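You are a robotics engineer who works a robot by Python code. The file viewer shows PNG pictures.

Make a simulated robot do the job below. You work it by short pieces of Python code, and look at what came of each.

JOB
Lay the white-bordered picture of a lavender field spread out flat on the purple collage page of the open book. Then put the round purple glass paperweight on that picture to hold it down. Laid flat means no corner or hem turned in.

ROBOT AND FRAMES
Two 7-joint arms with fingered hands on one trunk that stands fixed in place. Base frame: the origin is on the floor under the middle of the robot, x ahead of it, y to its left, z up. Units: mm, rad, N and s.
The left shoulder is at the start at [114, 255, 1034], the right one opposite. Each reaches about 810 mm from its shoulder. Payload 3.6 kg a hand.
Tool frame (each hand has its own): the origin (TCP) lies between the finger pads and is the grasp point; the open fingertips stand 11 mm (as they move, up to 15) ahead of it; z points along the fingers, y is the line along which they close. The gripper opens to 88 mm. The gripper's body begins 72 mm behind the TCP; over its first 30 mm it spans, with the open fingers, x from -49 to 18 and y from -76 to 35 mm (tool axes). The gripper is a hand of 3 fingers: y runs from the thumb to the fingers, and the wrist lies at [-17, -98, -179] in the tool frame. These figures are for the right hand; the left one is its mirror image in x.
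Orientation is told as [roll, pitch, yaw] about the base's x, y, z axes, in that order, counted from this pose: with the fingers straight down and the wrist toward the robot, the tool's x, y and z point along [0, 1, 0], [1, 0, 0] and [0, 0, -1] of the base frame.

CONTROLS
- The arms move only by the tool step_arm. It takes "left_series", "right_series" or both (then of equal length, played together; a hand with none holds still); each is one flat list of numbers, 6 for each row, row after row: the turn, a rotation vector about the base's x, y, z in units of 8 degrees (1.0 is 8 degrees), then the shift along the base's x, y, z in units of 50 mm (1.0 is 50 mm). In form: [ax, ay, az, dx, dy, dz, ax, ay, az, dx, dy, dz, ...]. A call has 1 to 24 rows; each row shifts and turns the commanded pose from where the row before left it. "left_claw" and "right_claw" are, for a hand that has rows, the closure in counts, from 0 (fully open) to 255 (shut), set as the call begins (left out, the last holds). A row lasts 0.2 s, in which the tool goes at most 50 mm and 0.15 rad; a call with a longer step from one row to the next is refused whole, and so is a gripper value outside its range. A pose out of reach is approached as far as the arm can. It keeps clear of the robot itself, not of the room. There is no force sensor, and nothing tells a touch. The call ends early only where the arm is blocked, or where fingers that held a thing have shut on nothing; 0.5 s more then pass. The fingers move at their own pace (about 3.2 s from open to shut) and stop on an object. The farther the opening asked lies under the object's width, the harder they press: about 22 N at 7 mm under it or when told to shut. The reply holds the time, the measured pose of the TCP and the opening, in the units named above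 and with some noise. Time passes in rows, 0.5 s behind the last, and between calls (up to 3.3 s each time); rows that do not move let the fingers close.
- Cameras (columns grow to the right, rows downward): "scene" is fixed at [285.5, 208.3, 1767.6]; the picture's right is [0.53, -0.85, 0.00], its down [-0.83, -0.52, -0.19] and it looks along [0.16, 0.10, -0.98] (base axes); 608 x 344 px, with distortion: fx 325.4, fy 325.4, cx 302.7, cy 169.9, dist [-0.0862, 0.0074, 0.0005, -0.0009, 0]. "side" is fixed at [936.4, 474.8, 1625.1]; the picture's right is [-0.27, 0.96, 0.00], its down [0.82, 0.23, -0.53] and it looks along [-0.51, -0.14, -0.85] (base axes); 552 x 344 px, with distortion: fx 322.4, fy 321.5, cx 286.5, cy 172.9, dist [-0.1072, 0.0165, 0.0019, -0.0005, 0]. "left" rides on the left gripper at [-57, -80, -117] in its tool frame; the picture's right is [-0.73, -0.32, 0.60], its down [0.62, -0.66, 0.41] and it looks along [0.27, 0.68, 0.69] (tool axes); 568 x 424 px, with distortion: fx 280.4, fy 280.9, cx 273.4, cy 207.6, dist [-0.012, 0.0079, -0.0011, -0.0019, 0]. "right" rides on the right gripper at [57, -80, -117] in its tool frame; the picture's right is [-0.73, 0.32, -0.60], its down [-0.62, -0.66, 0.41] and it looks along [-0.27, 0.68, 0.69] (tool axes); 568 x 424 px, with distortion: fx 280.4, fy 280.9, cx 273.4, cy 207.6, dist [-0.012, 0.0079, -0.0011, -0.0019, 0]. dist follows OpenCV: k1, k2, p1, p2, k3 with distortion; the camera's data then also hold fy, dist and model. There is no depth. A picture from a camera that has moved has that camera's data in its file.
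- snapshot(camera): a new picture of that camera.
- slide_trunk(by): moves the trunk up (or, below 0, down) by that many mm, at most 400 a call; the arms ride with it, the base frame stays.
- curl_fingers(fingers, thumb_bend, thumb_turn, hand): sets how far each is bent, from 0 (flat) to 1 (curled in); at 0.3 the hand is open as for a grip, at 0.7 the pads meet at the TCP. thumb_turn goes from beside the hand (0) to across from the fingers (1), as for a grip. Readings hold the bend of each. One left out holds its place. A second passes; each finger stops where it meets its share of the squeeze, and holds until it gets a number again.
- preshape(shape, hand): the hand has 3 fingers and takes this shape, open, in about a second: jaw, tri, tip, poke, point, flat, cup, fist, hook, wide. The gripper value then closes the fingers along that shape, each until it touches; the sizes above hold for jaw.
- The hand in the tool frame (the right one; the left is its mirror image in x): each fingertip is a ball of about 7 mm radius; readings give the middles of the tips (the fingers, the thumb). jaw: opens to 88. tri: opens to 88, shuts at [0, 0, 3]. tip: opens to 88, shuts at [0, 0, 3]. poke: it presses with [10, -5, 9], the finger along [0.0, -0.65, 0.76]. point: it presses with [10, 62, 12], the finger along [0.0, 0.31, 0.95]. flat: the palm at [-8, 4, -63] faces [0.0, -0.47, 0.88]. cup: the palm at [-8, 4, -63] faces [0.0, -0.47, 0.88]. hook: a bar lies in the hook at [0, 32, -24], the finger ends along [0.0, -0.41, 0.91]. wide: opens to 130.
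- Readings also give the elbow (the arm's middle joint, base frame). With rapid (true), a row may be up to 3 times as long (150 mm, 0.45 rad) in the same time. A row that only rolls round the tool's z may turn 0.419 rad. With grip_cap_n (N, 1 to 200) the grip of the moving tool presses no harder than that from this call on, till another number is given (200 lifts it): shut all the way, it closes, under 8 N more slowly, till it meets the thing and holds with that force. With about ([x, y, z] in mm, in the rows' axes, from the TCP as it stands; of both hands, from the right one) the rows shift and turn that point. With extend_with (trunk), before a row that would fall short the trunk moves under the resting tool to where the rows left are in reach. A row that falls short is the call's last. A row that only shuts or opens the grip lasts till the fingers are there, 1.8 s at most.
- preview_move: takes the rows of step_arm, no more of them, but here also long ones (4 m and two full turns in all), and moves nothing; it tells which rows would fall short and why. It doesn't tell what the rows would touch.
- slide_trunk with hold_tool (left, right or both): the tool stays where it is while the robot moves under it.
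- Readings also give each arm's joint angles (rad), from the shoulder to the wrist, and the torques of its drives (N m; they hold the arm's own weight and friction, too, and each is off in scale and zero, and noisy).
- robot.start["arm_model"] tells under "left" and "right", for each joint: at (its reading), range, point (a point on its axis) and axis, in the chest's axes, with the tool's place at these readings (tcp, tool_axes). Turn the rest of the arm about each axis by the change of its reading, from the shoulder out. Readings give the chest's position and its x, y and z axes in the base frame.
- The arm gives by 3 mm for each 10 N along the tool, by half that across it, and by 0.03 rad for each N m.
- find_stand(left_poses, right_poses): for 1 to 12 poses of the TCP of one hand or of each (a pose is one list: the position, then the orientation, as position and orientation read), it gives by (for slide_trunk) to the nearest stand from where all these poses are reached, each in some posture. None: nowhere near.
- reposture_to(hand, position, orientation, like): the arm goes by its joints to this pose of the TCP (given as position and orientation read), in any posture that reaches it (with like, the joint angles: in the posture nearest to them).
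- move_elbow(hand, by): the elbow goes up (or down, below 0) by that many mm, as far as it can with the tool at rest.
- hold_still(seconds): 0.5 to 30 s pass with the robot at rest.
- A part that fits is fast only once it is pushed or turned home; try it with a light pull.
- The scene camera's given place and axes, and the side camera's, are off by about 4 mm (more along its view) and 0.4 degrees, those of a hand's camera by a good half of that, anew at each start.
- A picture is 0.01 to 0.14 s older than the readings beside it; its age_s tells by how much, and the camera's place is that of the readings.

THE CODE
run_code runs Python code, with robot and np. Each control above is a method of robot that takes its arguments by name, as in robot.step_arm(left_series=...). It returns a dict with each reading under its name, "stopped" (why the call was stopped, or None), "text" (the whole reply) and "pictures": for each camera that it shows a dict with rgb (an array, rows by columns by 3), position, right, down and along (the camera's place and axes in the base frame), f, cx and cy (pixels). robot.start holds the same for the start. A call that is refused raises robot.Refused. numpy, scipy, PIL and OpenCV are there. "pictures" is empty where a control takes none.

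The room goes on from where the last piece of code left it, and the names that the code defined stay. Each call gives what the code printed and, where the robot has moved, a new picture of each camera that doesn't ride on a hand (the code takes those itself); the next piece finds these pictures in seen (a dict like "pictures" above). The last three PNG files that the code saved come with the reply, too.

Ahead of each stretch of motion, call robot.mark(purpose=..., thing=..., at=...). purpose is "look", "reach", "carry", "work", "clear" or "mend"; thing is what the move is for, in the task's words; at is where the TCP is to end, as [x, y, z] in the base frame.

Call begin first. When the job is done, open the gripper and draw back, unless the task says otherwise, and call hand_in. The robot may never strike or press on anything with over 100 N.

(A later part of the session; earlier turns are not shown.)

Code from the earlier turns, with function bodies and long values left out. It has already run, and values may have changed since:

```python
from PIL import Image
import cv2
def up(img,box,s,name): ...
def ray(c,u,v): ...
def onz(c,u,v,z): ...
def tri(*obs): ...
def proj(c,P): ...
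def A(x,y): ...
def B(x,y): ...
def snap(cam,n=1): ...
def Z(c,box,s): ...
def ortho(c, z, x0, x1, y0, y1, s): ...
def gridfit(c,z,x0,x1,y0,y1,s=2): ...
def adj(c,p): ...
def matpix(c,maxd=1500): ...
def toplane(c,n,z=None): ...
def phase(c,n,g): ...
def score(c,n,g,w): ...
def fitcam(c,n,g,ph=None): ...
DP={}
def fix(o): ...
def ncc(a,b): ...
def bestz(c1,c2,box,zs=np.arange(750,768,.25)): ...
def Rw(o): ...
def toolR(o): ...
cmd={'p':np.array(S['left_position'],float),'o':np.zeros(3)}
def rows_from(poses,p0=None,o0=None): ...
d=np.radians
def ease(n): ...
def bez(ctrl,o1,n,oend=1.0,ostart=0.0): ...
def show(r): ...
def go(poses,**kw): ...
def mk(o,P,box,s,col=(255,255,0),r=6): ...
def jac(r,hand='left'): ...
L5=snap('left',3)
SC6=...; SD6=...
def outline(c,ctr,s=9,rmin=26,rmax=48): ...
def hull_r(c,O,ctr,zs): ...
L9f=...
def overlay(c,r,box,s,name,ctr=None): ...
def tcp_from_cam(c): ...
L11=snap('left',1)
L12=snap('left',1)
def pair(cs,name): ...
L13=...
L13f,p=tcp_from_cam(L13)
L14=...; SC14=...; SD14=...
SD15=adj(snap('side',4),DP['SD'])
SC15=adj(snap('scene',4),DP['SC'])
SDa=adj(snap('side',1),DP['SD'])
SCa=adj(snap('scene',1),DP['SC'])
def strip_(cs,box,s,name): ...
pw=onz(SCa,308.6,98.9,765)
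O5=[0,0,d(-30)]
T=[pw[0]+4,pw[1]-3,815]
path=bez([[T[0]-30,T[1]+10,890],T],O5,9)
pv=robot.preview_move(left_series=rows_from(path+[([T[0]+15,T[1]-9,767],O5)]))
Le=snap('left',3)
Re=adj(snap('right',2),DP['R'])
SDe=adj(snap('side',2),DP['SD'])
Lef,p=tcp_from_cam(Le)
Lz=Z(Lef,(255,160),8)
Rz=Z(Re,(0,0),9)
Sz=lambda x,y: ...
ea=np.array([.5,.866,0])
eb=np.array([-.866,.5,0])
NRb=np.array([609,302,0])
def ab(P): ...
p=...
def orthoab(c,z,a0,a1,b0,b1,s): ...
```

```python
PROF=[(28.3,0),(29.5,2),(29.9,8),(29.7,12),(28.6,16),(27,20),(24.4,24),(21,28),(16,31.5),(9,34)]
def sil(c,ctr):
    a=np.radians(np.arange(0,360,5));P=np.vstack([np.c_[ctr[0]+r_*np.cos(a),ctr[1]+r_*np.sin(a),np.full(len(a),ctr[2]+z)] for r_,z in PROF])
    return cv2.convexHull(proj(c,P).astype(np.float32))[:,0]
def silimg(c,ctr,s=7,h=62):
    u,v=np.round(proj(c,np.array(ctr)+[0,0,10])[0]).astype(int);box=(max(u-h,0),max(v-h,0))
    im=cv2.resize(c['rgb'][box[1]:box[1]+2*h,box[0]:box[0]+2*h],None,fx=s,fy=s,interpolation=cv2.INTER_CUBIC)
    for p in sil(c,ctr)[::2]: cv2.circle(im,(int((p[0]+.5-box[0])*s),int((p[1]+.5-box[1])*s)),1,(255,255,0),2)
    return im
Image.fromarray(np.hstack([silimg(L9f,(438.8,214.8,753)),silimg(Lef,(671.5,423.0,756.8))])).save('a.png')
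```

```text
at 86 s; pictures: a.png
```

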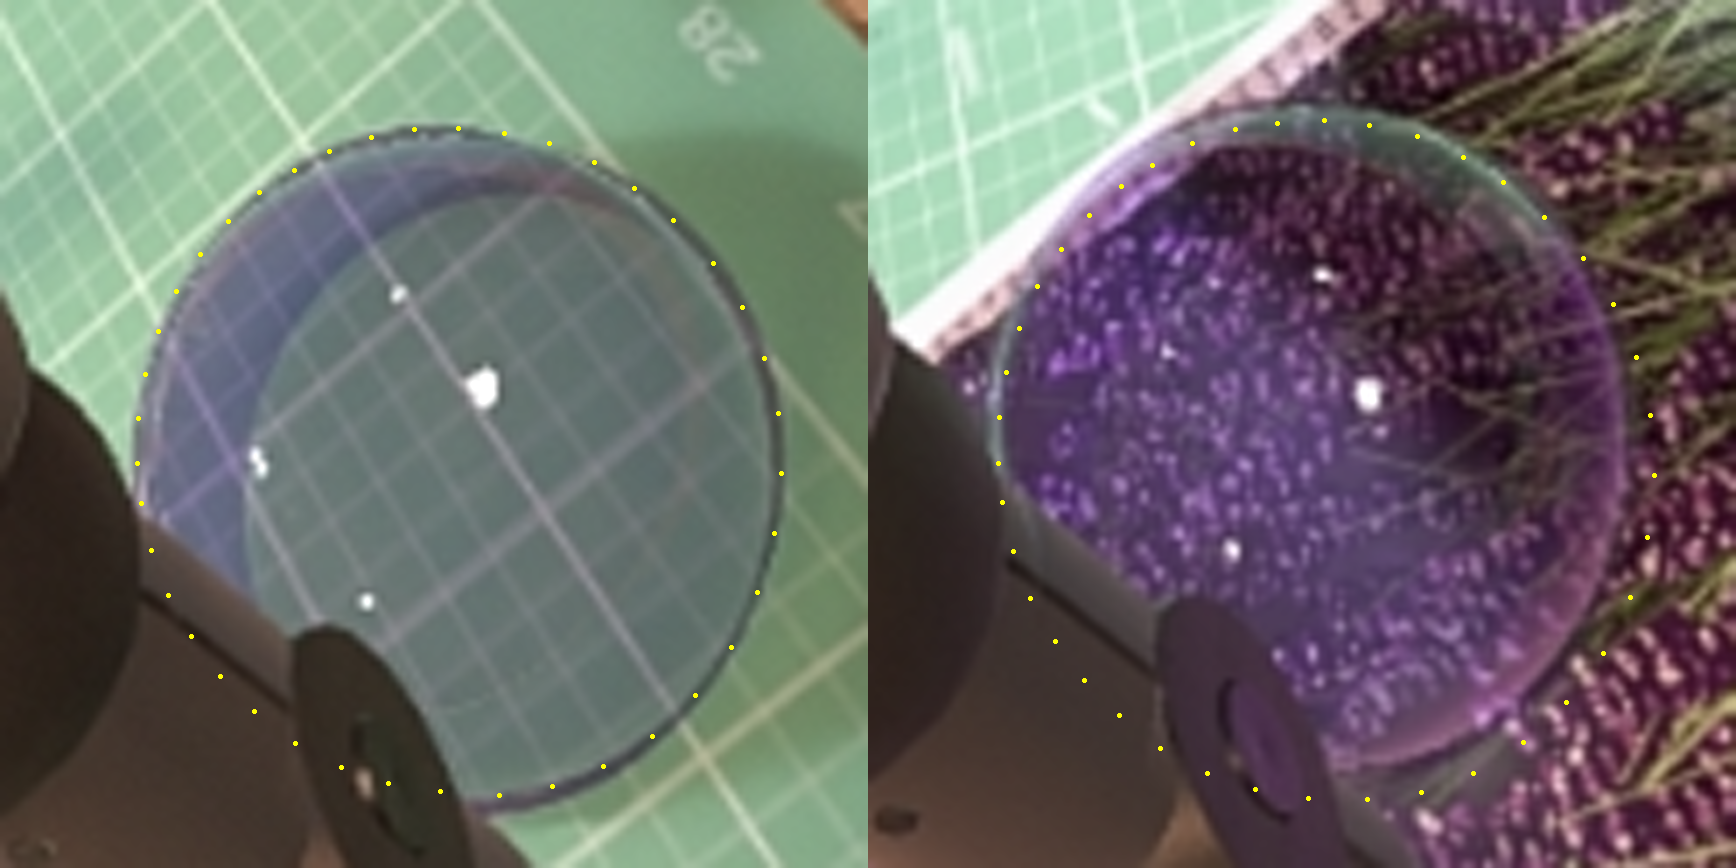

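```python
robot.mark(purpose='mend',thing='round purple glass paperweight',at=[676,420,769])
r=go(bez([[675.5,420.6,769.3]],O5,7),left_claw=45)
Lg=snap('left',1);Lgf,p=tcp_from_cam(Lg);print(p)
pair((L11,Lg),'a.png')
Image.fromarray(silimg(Lgf,(p[0],p[1],756.8))).save('b.png')
```

```text
stopped None t 88.0 cmd [675.5 420.6 769.3] [0.0, 0.0, -0.524]
   left_position [674.8, 420.4, 769.9]
   left_orientation [-0.003, 0.001, -0.521]
   left_gripper_width 73.4
   left_bend [0.38, 0.36, 0.98]
   left_fingertips [[-10.8, 41.2, 3.3], [10.7, 42.2, 3.9], [0.0, -43.6, 2.8]]
   left_joint angles [-1.1, 2.251, 0.841, 1.133, 2.416, -0.588, -0.724]
   left_joint torques [13.63, 1.56, 5.02, -1.78, 0.2, 0.34, -0.06]
   left_elbow [326.7, 482.8, 1062.9]
   chest position [100.4, 2.3, 1036.9]
[674.  422.4 768.9]
at 89 s; pictures: scene, side, a.png, b.png
```

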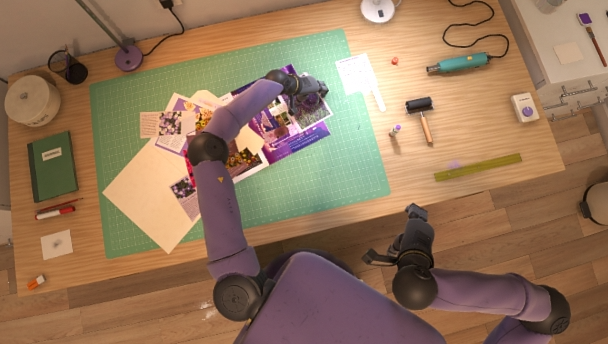

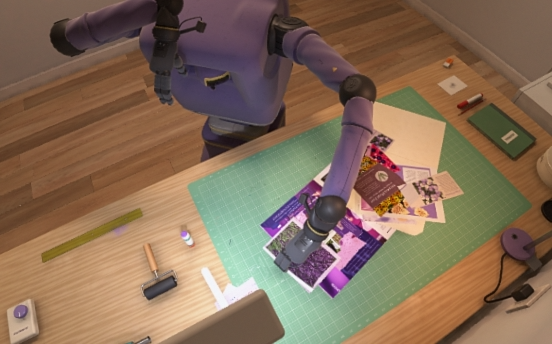

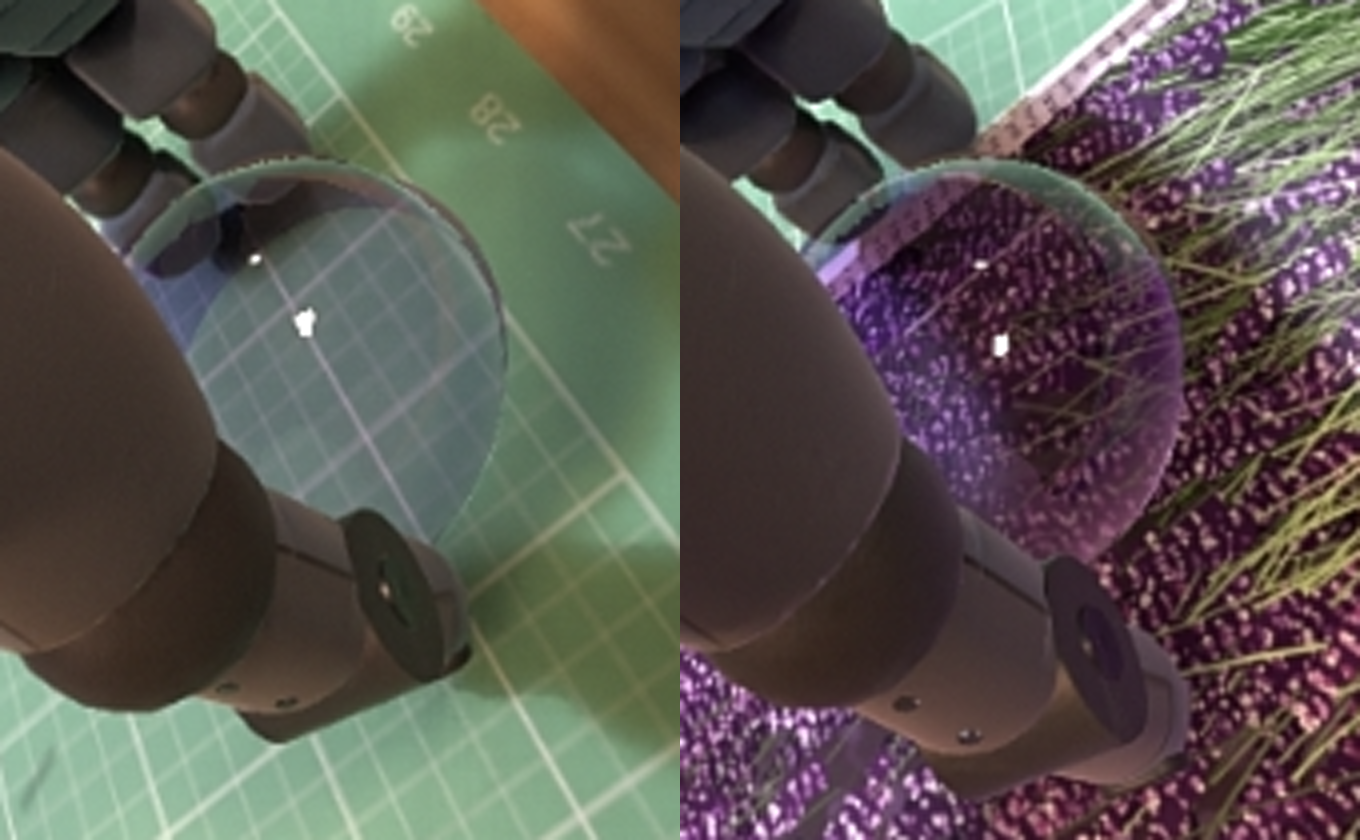

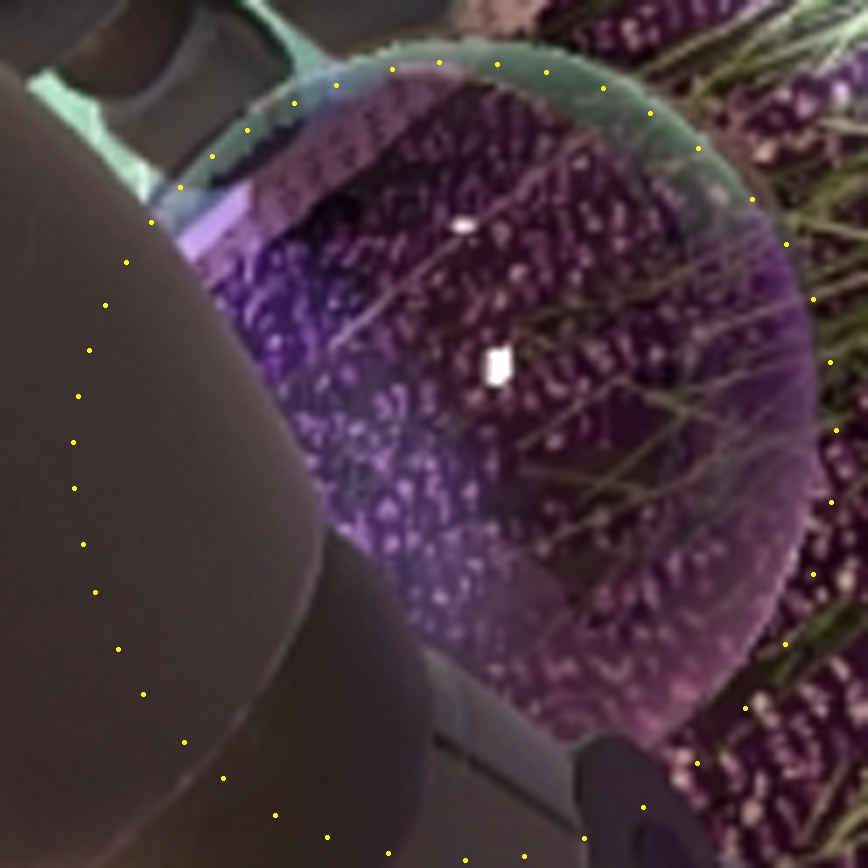

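```python
r=go([(cmd['p'],cmd['o'])]*2,left_claw=108,grip_cap_n=7)
if 52.5<r['left_gripper_width']<60:
    r=go(bez([[675.5,420.6,790]],O5,6))
Lh=snap('left',1);Lhf,p=tcp_from_cam(Lh);print(p)
pair((L12,Lh),'a.png');up(Lh['rgb'],(0,0,568,424),2,'b.png')
```

```text
stopped None t 94.2 cmd [675.5 420.6 769.3] [0.0, 0.0, -0.524]
   left_position [674.6, 420.5, 770.1]
   left_orientation [-0.003, 0.003, -0.519]
   left_gripper_width 54.6
   left_bend [0.46, 0.45, 0.99]
   left_fingertips [[-9.7, 33.9, 3.5], [10.0, 34.0, 2.7], [-0.2, -36.3, 2.7]]
   left_joint angles [-1.098, 2.251, 0.841, 1.133, 2.416, -0.588, -0.724]
   left_joint torques [13.33, 2.63, 4.99, -2.12, 0.24, 0.28, -0.08]
   left_elbow [326.7, 482.8, 1062.9]
   chest position [100.4, 2.3, 1036.9]
stopped None t 95.5 cmd [675.5 420.6 790. ] [0.0, 0.0, -0.524]
   left_position [675.1, 418.6, 789.9]
   left_orientation [-0.003, 0.003, -0.521]
   left_gripper_width 53.9
   left_bend [0.46, 0.45, 0.99]
   left_fingertips [[-9.7, 33.4, 4.1], [10.3, 33.4, 3.9], [-0.2, -36.3, 2.7]]
   left_joint angles [-1.042, 2.244, 0.826, 1.154, 2.395, -0.618, -0.689]
   left_joint torques [14.87, 2.38, 5.5, -2.12, 0.25, 0.38, -0.01]
   left_elbow [324.6, 485.6, 1071.7]
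   chest position [100.6, 2.4, 1036.8]
[674.5 422.8 788.4]
at 96 s; pictures: scene, side, a.png, b.png
```

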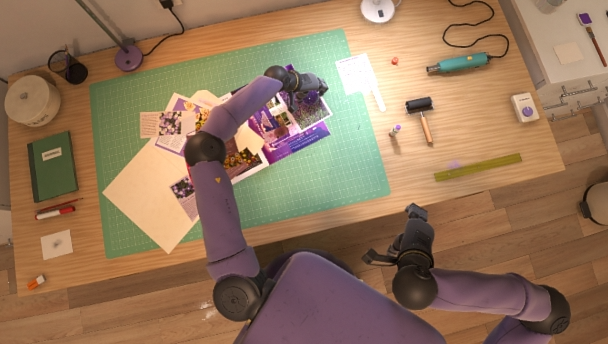

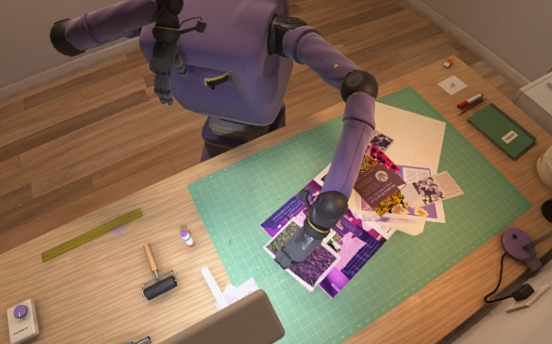

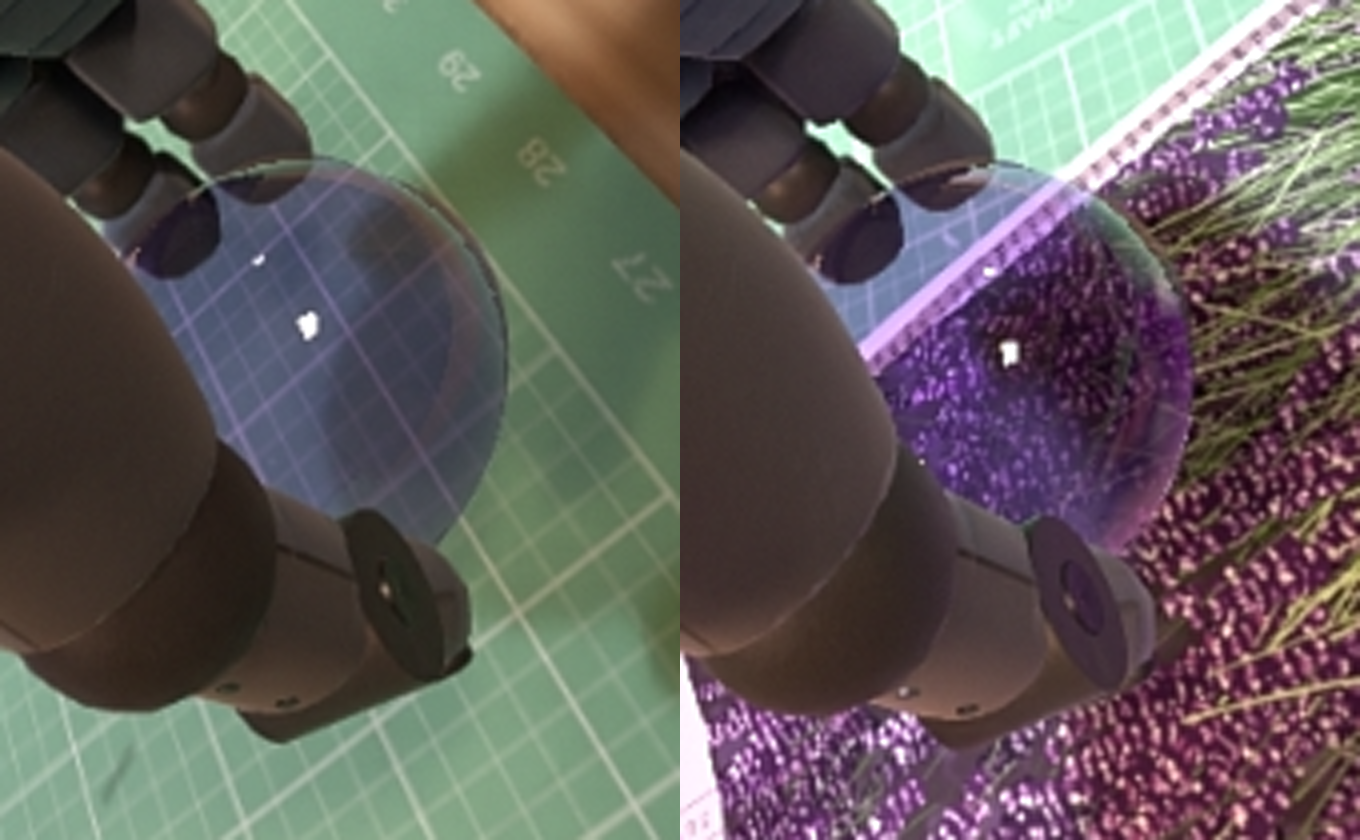

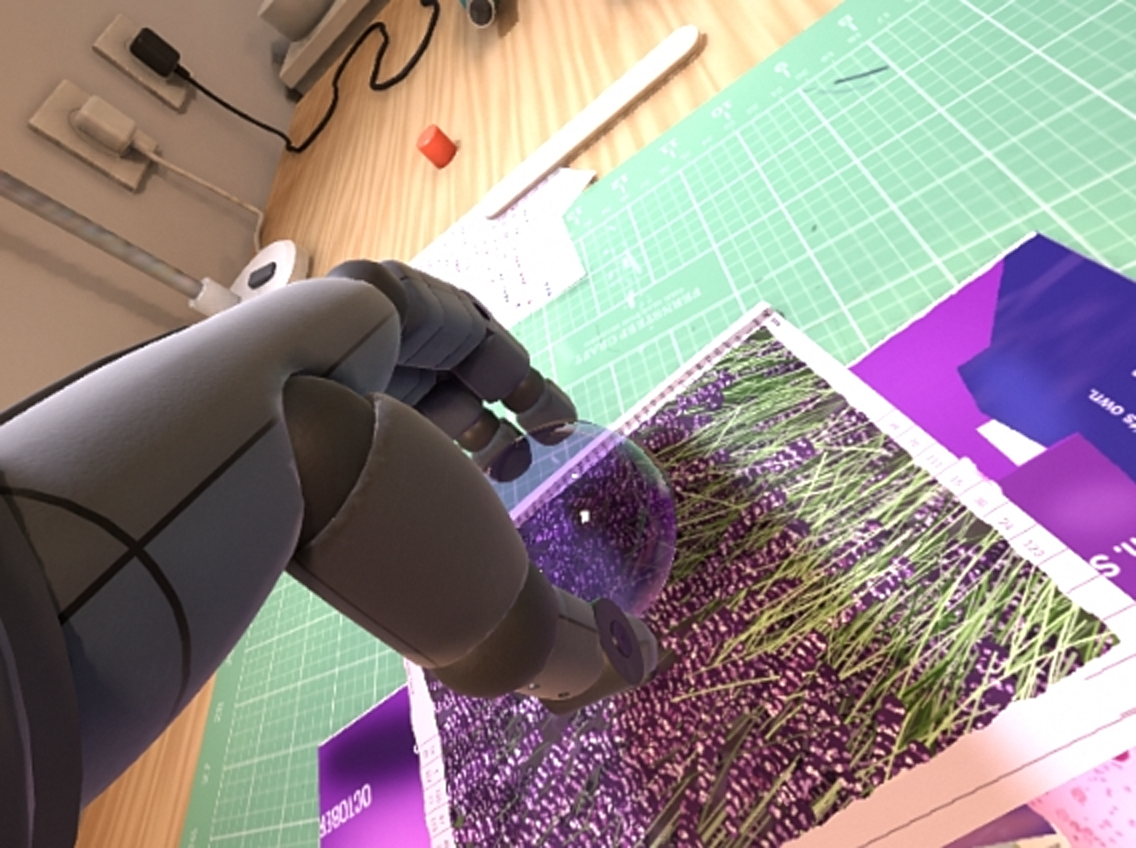

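```python
PK=[548,272,764.9]
path=bez([[660,400,803],[548,272,805],[548,272,795],PK],O5,15)
pv=robot.preview_move(left_series=rows_from(path));print(pv['text'])
if pv['text'].startswith('every'):
    robot.mark(purpose='mend',thing='round purple glass paperweight',at=[548,272,765])
    r=go(path)
    Li=snap('left',1);Lif,p=tcp_from_cam(Li);print(p)
    r=go([(cmd['p'],cmd['o'])]*1,left_claw=50)
    Lj=snap('left',1);Ljf,p=tcp_from_cam(Lj);print(p)
    pair((L11,Li,Lj),'a.png')
    SDj=adj(snap('side',2),DP['SD']);SCj=adj(snap('scene',2),DP['SC']);Rj=adj(snap('right',1),DP['R'])
    Image.fromarray(np.hstack([orthoab(c,757,25,260,-60,110,3.4) for c in (SDj,SCj,Rj)])).save('b.png')
```

```text
every row is in reach
left fingertips at the last pose, as now bent (base frame): [[572.0, 245.0, 761.0], [582.0, 263.0, 761.0], [517.0, 289.0, 762.0]]
stopped None t 99.2 cmd [548.  272.  764.9] [0.0, 0.0, -0.524]
   left_position [548.1, 271.1, 765.7]
   left_orientation [-0.003, 0.001, -0.519]
   left_gripper_width 54.1
   left_bend [0.46, 0.45, 0.99]
   left_fingertips [[-9.7, 33.4, 4.1], [10.3, 33.4, 3.9], [-0.2, -36.3, 2.7]]
   left_joint angles [-0.747, 2.234, 0.515, 2.009, 1.037, -0.363, 0.897]
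   left_joint torques [11.65, 4.35, 5.44, -1.11, -0.04, 0.49, -0.08]
   left_elbow [297.9, 492.2, 1120.0]
   chest position [100.3, 2.2, 1036.7]
[542.1 269.5 765.6]
stopped None t 100.2 cmd [548.  272.  764.9] [0.0, 0.0, -0.524]
   left_position [547.9, 270.4, 765.4]
   left_orientation [-0.004, 0.003, -0.519]
   left_gripper_width 71.9
   left_bend [0.38, 0.37, 0.99]
   left_fingertips [[-9.9, 42.9, 4.6], [9.8, 43.1, 3.9], [-0.2, -43.8, 3.0]]
   left_joint angles [-0.75, 2.232, 0.517, 2.009, 1.033, -0.365, 0.899]
   left_joint torques [11.14, 4.32, 5.09, -1.03, -0.08, 0.33, -0.06]
   left_elbow [297.9, 492.2, 1120.0]
   chest position [100.2, 2.1, 1036.7]
[541.9 269.1 764.9]
at 100 s; pictures: scene, side, b.png
```

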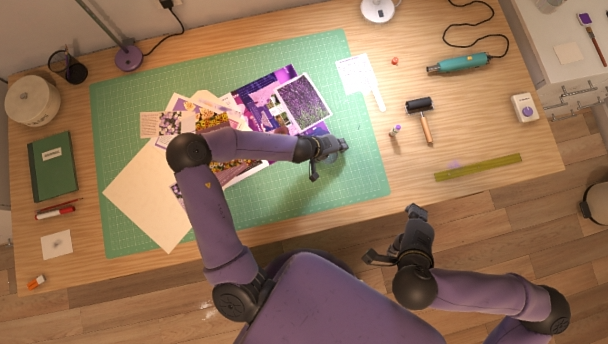

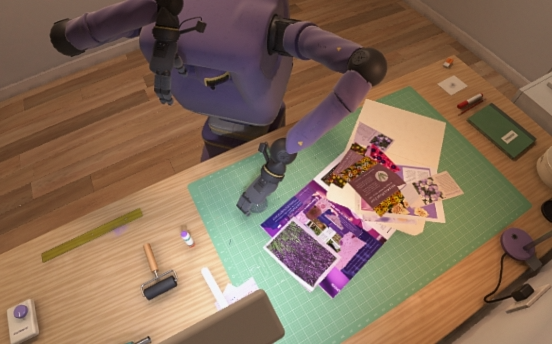

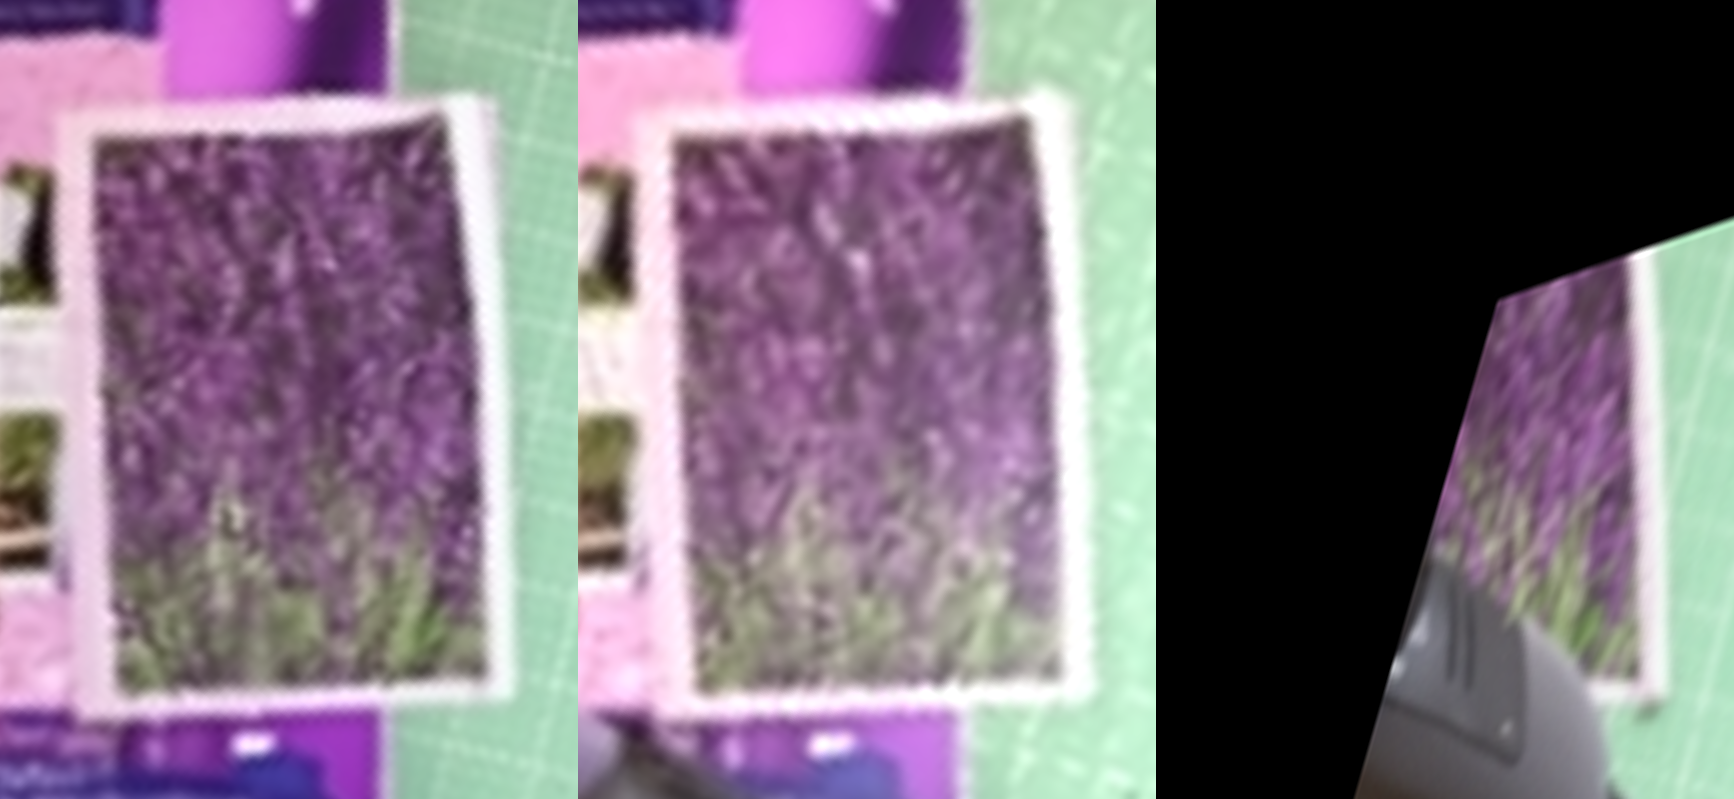

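```python
def W(a,b,z): 
    p=NRb+a*ea+b*eb; return np.array([p[0]+1.2,p[1]-1.5,z])
O6_=[0,0,d(55)];O7=[0,0,d(52.7)]
seq=[([548,272,812],O5),(W(205,60,800),O6_),(W(205,60,765),O6_),(W(205,144,765),O7),(W(222,85,770),O7),(W(222,40,778),O7)]
pv=robot.preview_move(left_series=rows_from(seq));print(pv['text'])
if pv['text'].startswith('every'):
    robot.mark(purpose='mend',thing='white-bordered picture of a lavender field',at=W(205,60,765).round().tolist())
    r=go(bez([[548,272,812]],O5,4))
    path=bez([[565,310,835],W(195,58,830),W(205,60,782)],O6_,17)
    r=go(path,left_claw=255,grip_cap_n=22)
    Lk=snap('left',2);Lkf,p=tcp_from_cam(Lk);print(p,ab(p))
    up(Lk['rgb'],(0,0,568,424),2,'a.png')
```

```text
every row is in reach
left fingertips at the last pose, as now bent (base frame): [[720.0, 540.0, 775.0], [704.0, 552.0, 775.0], [660.0, 477.0, 776.0]]
stopped None t 101.5 cmd [548. 272. 812.] [0.0, 0.0, -0.524]
   left_position [547.1, 272.2, 812.2]
   left_orientation [-0.003, 0.001, -0.521]
   left_gripper_width 71.8
   left_bend [0.38, 0.37, 0.99]
   left_fingertips [[-9.9, 42.9, 4.6], [9.8, 43.1, 3.9], [-0.2, -43.8, 3.0]]
   left_joint angles [-0.543, 2.288, 0.403, 2.044, 1.292, -0.335, 0.747]
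   left_joint torques [10.28, 5.28, 4.99, -1.71, -0.07, 0.34, -0.03]
   left_elbow [285.2, 483.2, 1164.8]
   chest position [100.2, 2.1, 1036.7]
stopped None t 105.1 cmd [660.7 508.  782. ] [0.0, 0.0, 0.96]
   left_position [661.7, 506.7, 781.9]
   left_orientation [-0.002, 0.003, 0.957]
   left_gripper_width 0.3
   left_bend [0.72, 0.7, 1.0]
   left_fingertips [[-9.6, 2.9, 2.6], [9.3, 2.7, 2.7], [0.1, -6.2, 2.0]]
   left_joint angles [-0.871, 2.386, 0.482, 1.321, 1.363, -0.853, 1.662]
   left_joint torques [13.97, 4.04, 3.95, -2.79, -0.41, -0.02, 0.0]
   left_elbow [337.8, 459.2, 1110.6]
   chest position [100.6, 2.2, 1036.7]
[657.  507.  781.9] [201.5  60.9 781.9]
at 105 s; pictures: scene, side, a.png
```

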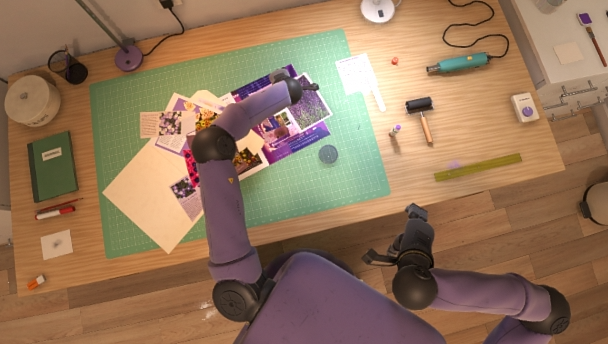

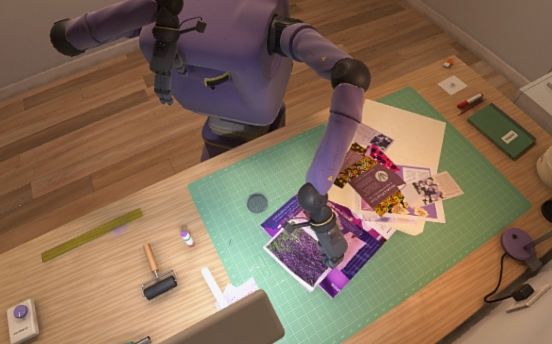

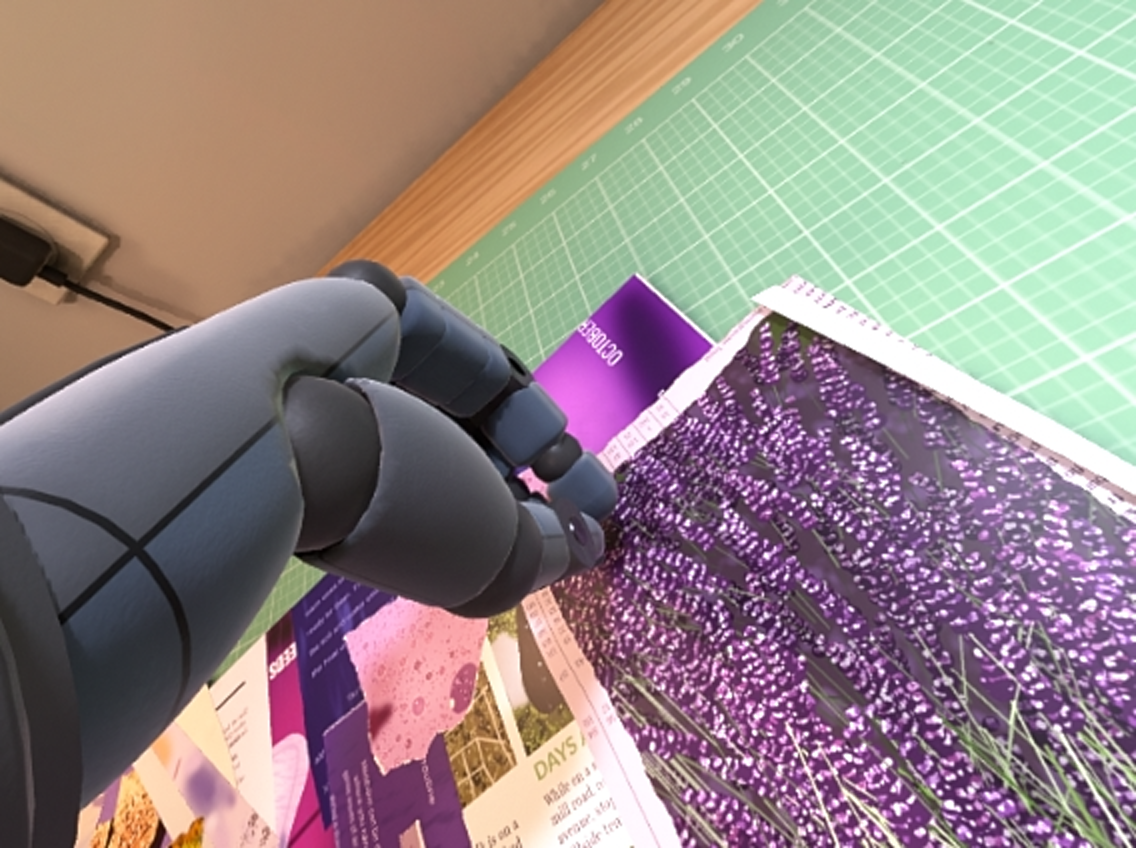

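```python
robot.mark(purpose='mend',thing='white-bordered picture of a lavender field',at=W(205,144,765).round().tolist())
r=go(bez([W(205,60,764.8)],O6_,5))
Ll=snap('left',1)
r=go(bez([W(205,144,764.8)],O7,10))
Lm=snap('left',2);Lmf,p=tcp_from_cam(Lm);print(p,ab(p))
up(Lm['rgb'],(0,0,568,424),2,'a.png')
strip_((Lk,Ll,Lm),(345,105,425,185),7,'b.png')
SDm=adj(snap('side',3),DP['SD']);SCm=adj(snap('scene',3),DP['SC'])
Image.fromarray(np.hstack([orthoab(c,757,-10,295,-10,240,2.4) for c in (SDm,SCm,Lmf)])).save('c.png')
```

```text
stopped None t 106.9 cmd [660.7 508.  764.8] [0.0, 0.0, 0.96]
   left_position [662.0, 507.0, 766.3]
   left_orientation [-0.003, -0.003, 0.961]
   left_gripper_width 0.3
   left_bend [0.73, 0.73, 1.0]
   left_fingertips [[-10.4, -0.3, 2.3], [10.1, -0.7, 2.0], [-0.2, -4.6, 0.6]]
   left_joint angles [-0.911, 2.395, 0.48, 1.304, 1.344, -0.833, 1.693]
   left_joint torques [11.79, 2.98, 3.62, -1.89, -0.07, 0.06, -0.13]
   left_elbow [344.3, 457.4, 1103.0]
   chest position [98.6, 1.6, 1036.3]
stopped None t 109.2 cmd [588.  550.  764.8] [0.0, 0.0, 0.92]
   left_position [590.0, 548.9, 767.3]
   left_orientation [-0.006, 0.003, 0.921]
   left_gripper_width 0.3
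   left_bend [0.73, 0.73, 1.0]
   left_fingertips [[-10.4, -0.3, 2.3], [10.1, -0.7, 2.0], [-0.3, -3.6, 1.3]]
   left_joint angles [-0.705, 2.154, 0.34, 1.574, 1.131, -0.822, 1.731]
   left_joint torques [9.57, 4.87, 2.98, -1.64, -0.07, -0.33, -0.18]
   left_elbow [278.5, 512.1, 1114.0]
   chest position [98.4, 1.6, 1036.3]
[586.2 548.8 766.1] [202.4 143.1 766.1]
at 109 s; pictures: scene, side, a.png, b.png, c.png
```

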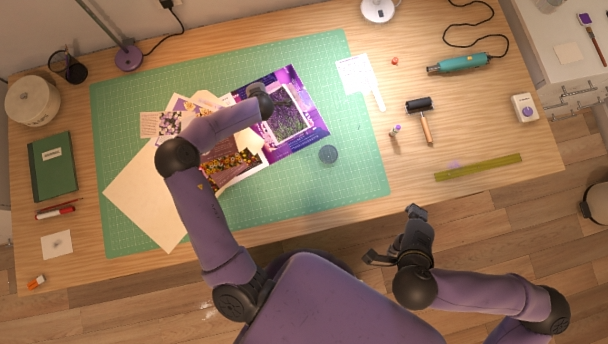

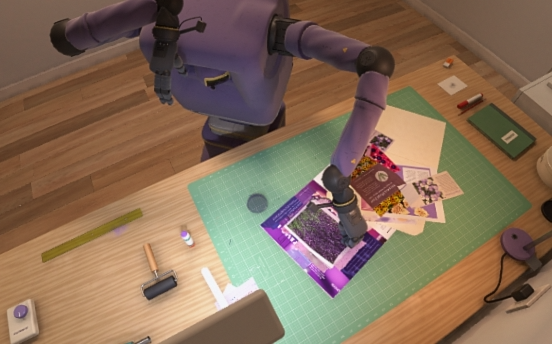

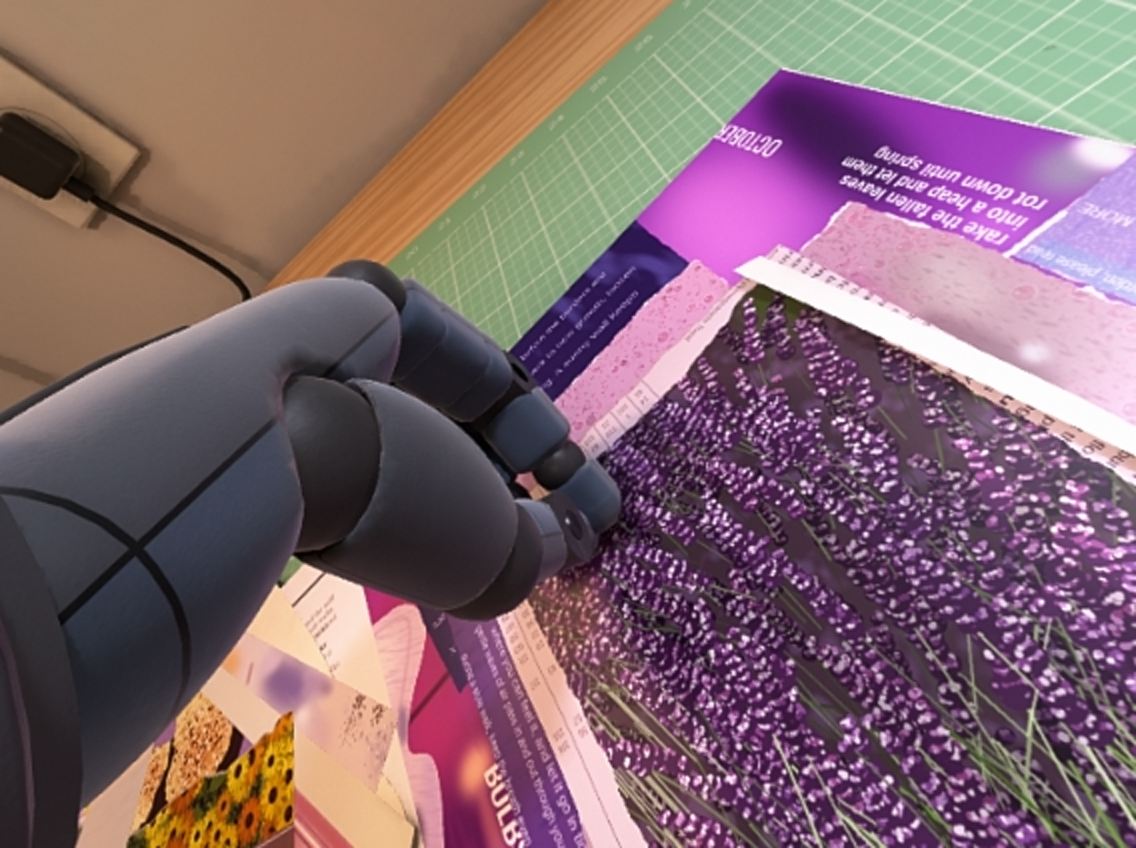

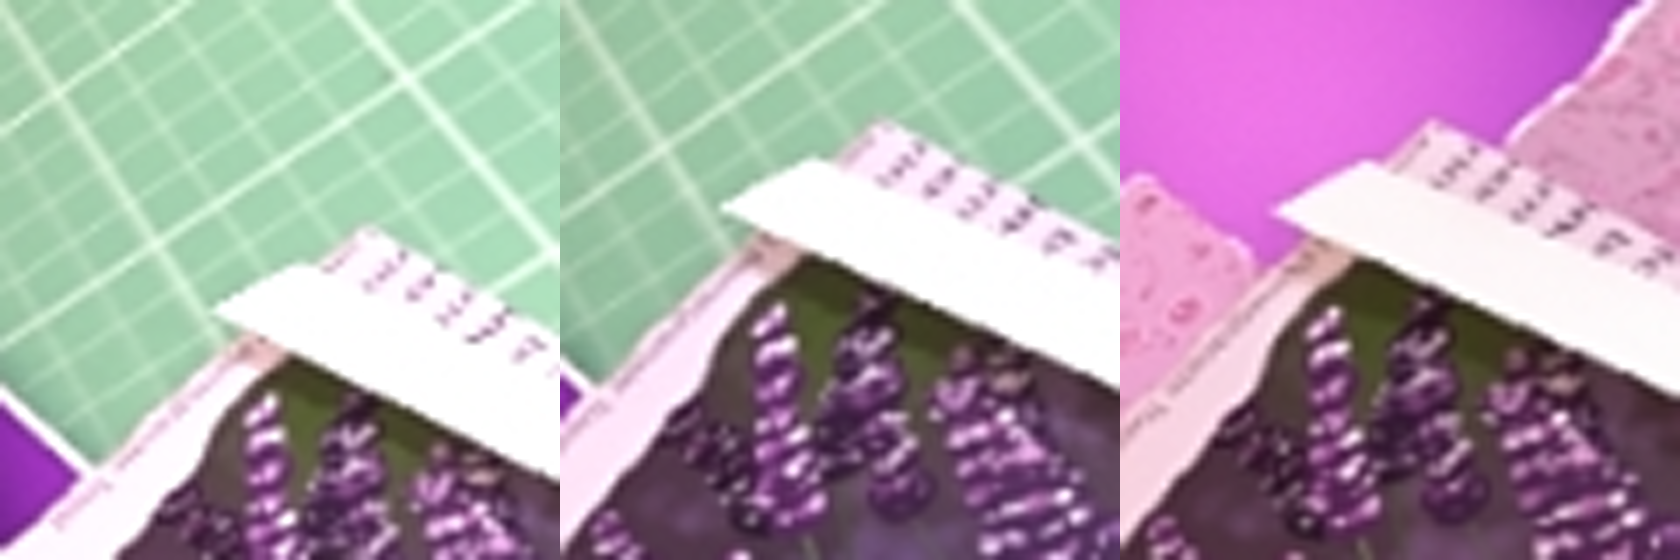

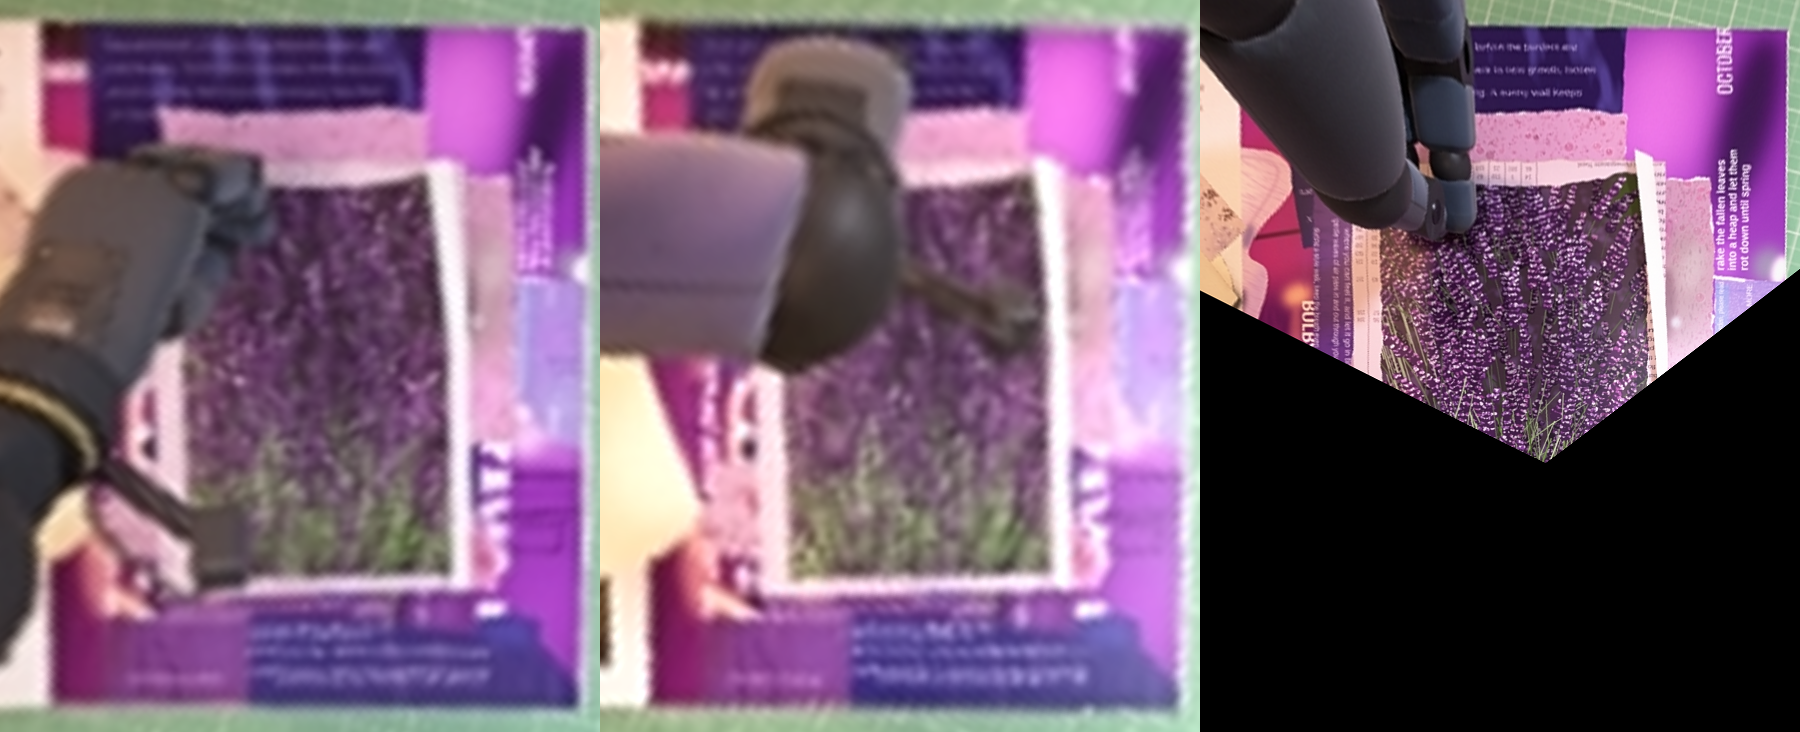

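```python
Zm=lambda x,y:Z(Lmf,(345,105),7)(x-1120,y)
cor=ab(onz(*Zm(1433,117),757.2));print('corner',cor)
def ona(c,u,v,a):
    o,dd=ray(c,u,v);return o+dd*(a-(o-NRb)@ea)/(dd@ea)
for n,q in (('free',(1268,211)),('inner',(1366,159))):
    for da in (0,0.8,1.5): print(n,da,ab(ona(*Zm(*q),cor[0]+da)))
L5f,_=tcp_from_cam(L5)
Image.fromarray(np.hstack([orthoab(L5f,757.2,130,240,20,70,9),orthoab(Lmf,757.2,130,240,30,80,9)])).save('a.png')
overlay(Lm,r,(240,195,340,300),9,'b.png')
print(ab(Lmf['position']))
```

```text
corner [227.6  46.2 757.2]
free 0 [227.6  61.  763.1]
free 0.8 [228.4  60.8 762.2]
free 1.5 [229.1  60.5 761.4]
inner 0 [227.6  52.4 759.3]
inner 0.8 [228.4  52.1 758.4]
inner 1.5 [229.1  51.8 757.6]
[116.1  97.5 883.7]
at 109 s; pictures: a.png, b.png
```

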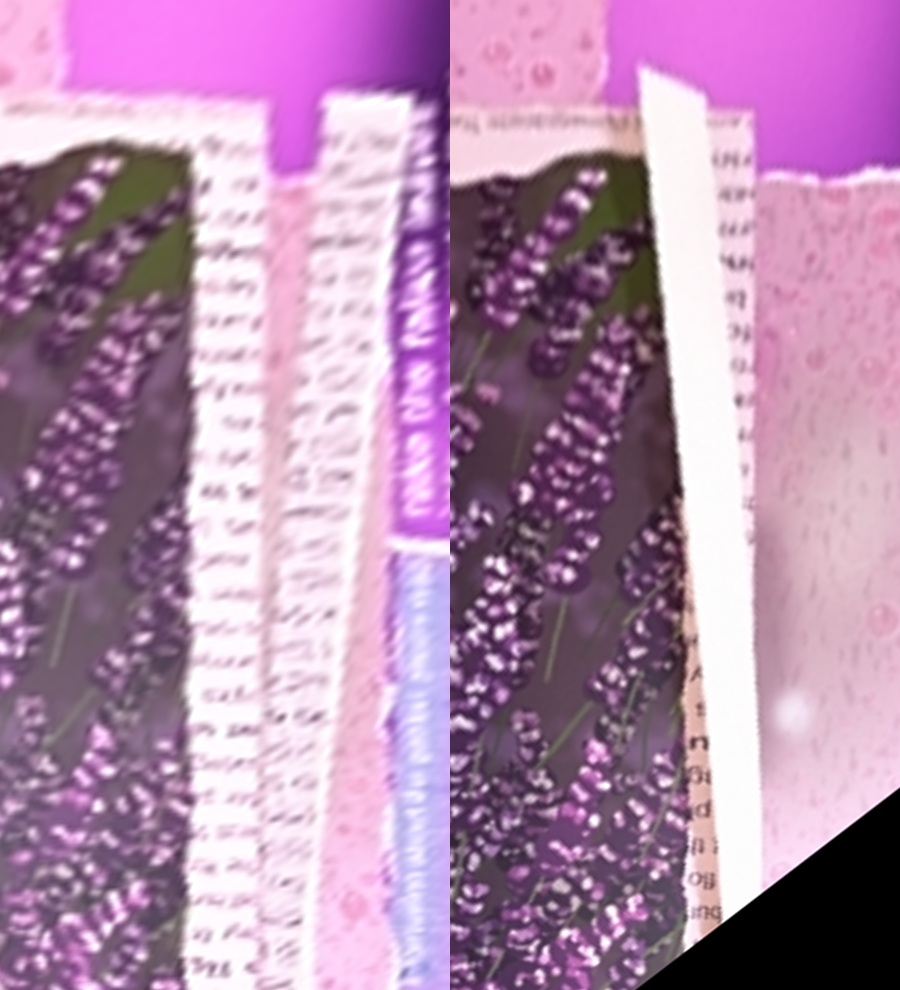

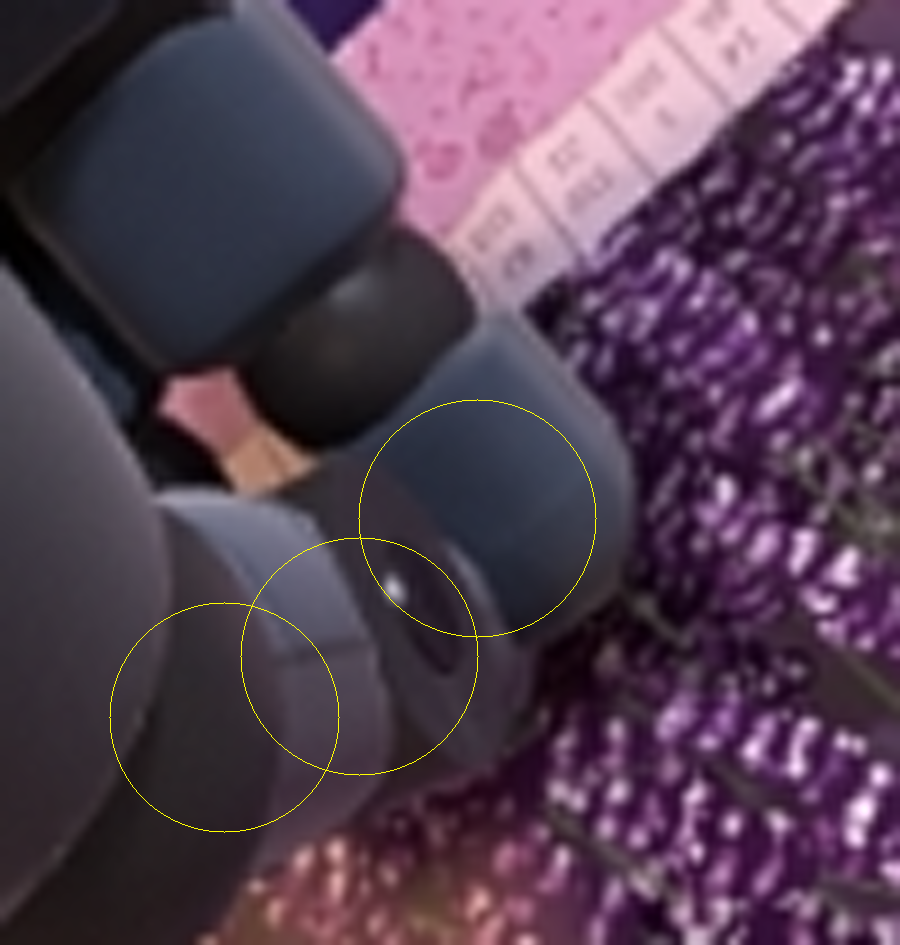

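```python
O8=[0,0,d(58)]
robot.mark(purpose='mend',thing='turned-in hem of the lavender picture',at=W(222,50,775).round().tolist())
path=bez([W(205,144,782),W(207,138,778),W(222,100,775),W(222,84,768.0)],O8,10)
print(np.array([ab(p) for p,o in path]))
r=go(path)
Ln=snap('left',1);Lnf,p=tcp_from_cam(Ln);print(p,ab(p))
up(Ln['rgb'],(0,0,568,424),2,'a.png')
overlay(Ln,r,(250,190,370,310),8,'b.png')
Image.fromarray(orthoab(Lnf,757.2,130,250,20,110,8)).save('c.png')
```

```text
[[204.3 142.2 766.8]
 [204.6 141.3 772.1]
 [206.8 135.3 776.6]
 [210.  126.2 776.9]
 [213.4 116.1 775.8]
 [216.5 106.1 774.2]
 [219.   96.9 772.4]
 [220.6  89.2 770.4]
 [221.2  84.1 768.8]
 [221.3  82.2 768. ]]
stopped None t 111.7 cmd [648.5 534.8 768. ] [0.0, 0.0, 1.012]
   left_position [648.2, 533.2, 768.3]
   left_orientation [-0.003, 0.007, 1.015]
   left_gripper_width 0.3
   left_bend [0.72, 0.72, 1.0]
   left_fingertips [[-9.9, 3.0, 2.6], [10.0, 2.4, 3.3], [0.0, -5.0, 0.9]]
   left_joint angles [-0.894, 2.349, 0.463, 1.297, 1.356, -0.843, 1.681]
   left_joint torques [13.21, 4.24, 4.03, -3.19, -0.24, 0.05, -0.1]
   left_elbow [332.1, 468.0, 1102.5]
   chest position [98.8, 1.9, 1036.3]
[644.4 534.1 767.9] [218.7  85.4 767.9]
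at 112 s; pictures: scene, side, a.png, b.png, c.png
```

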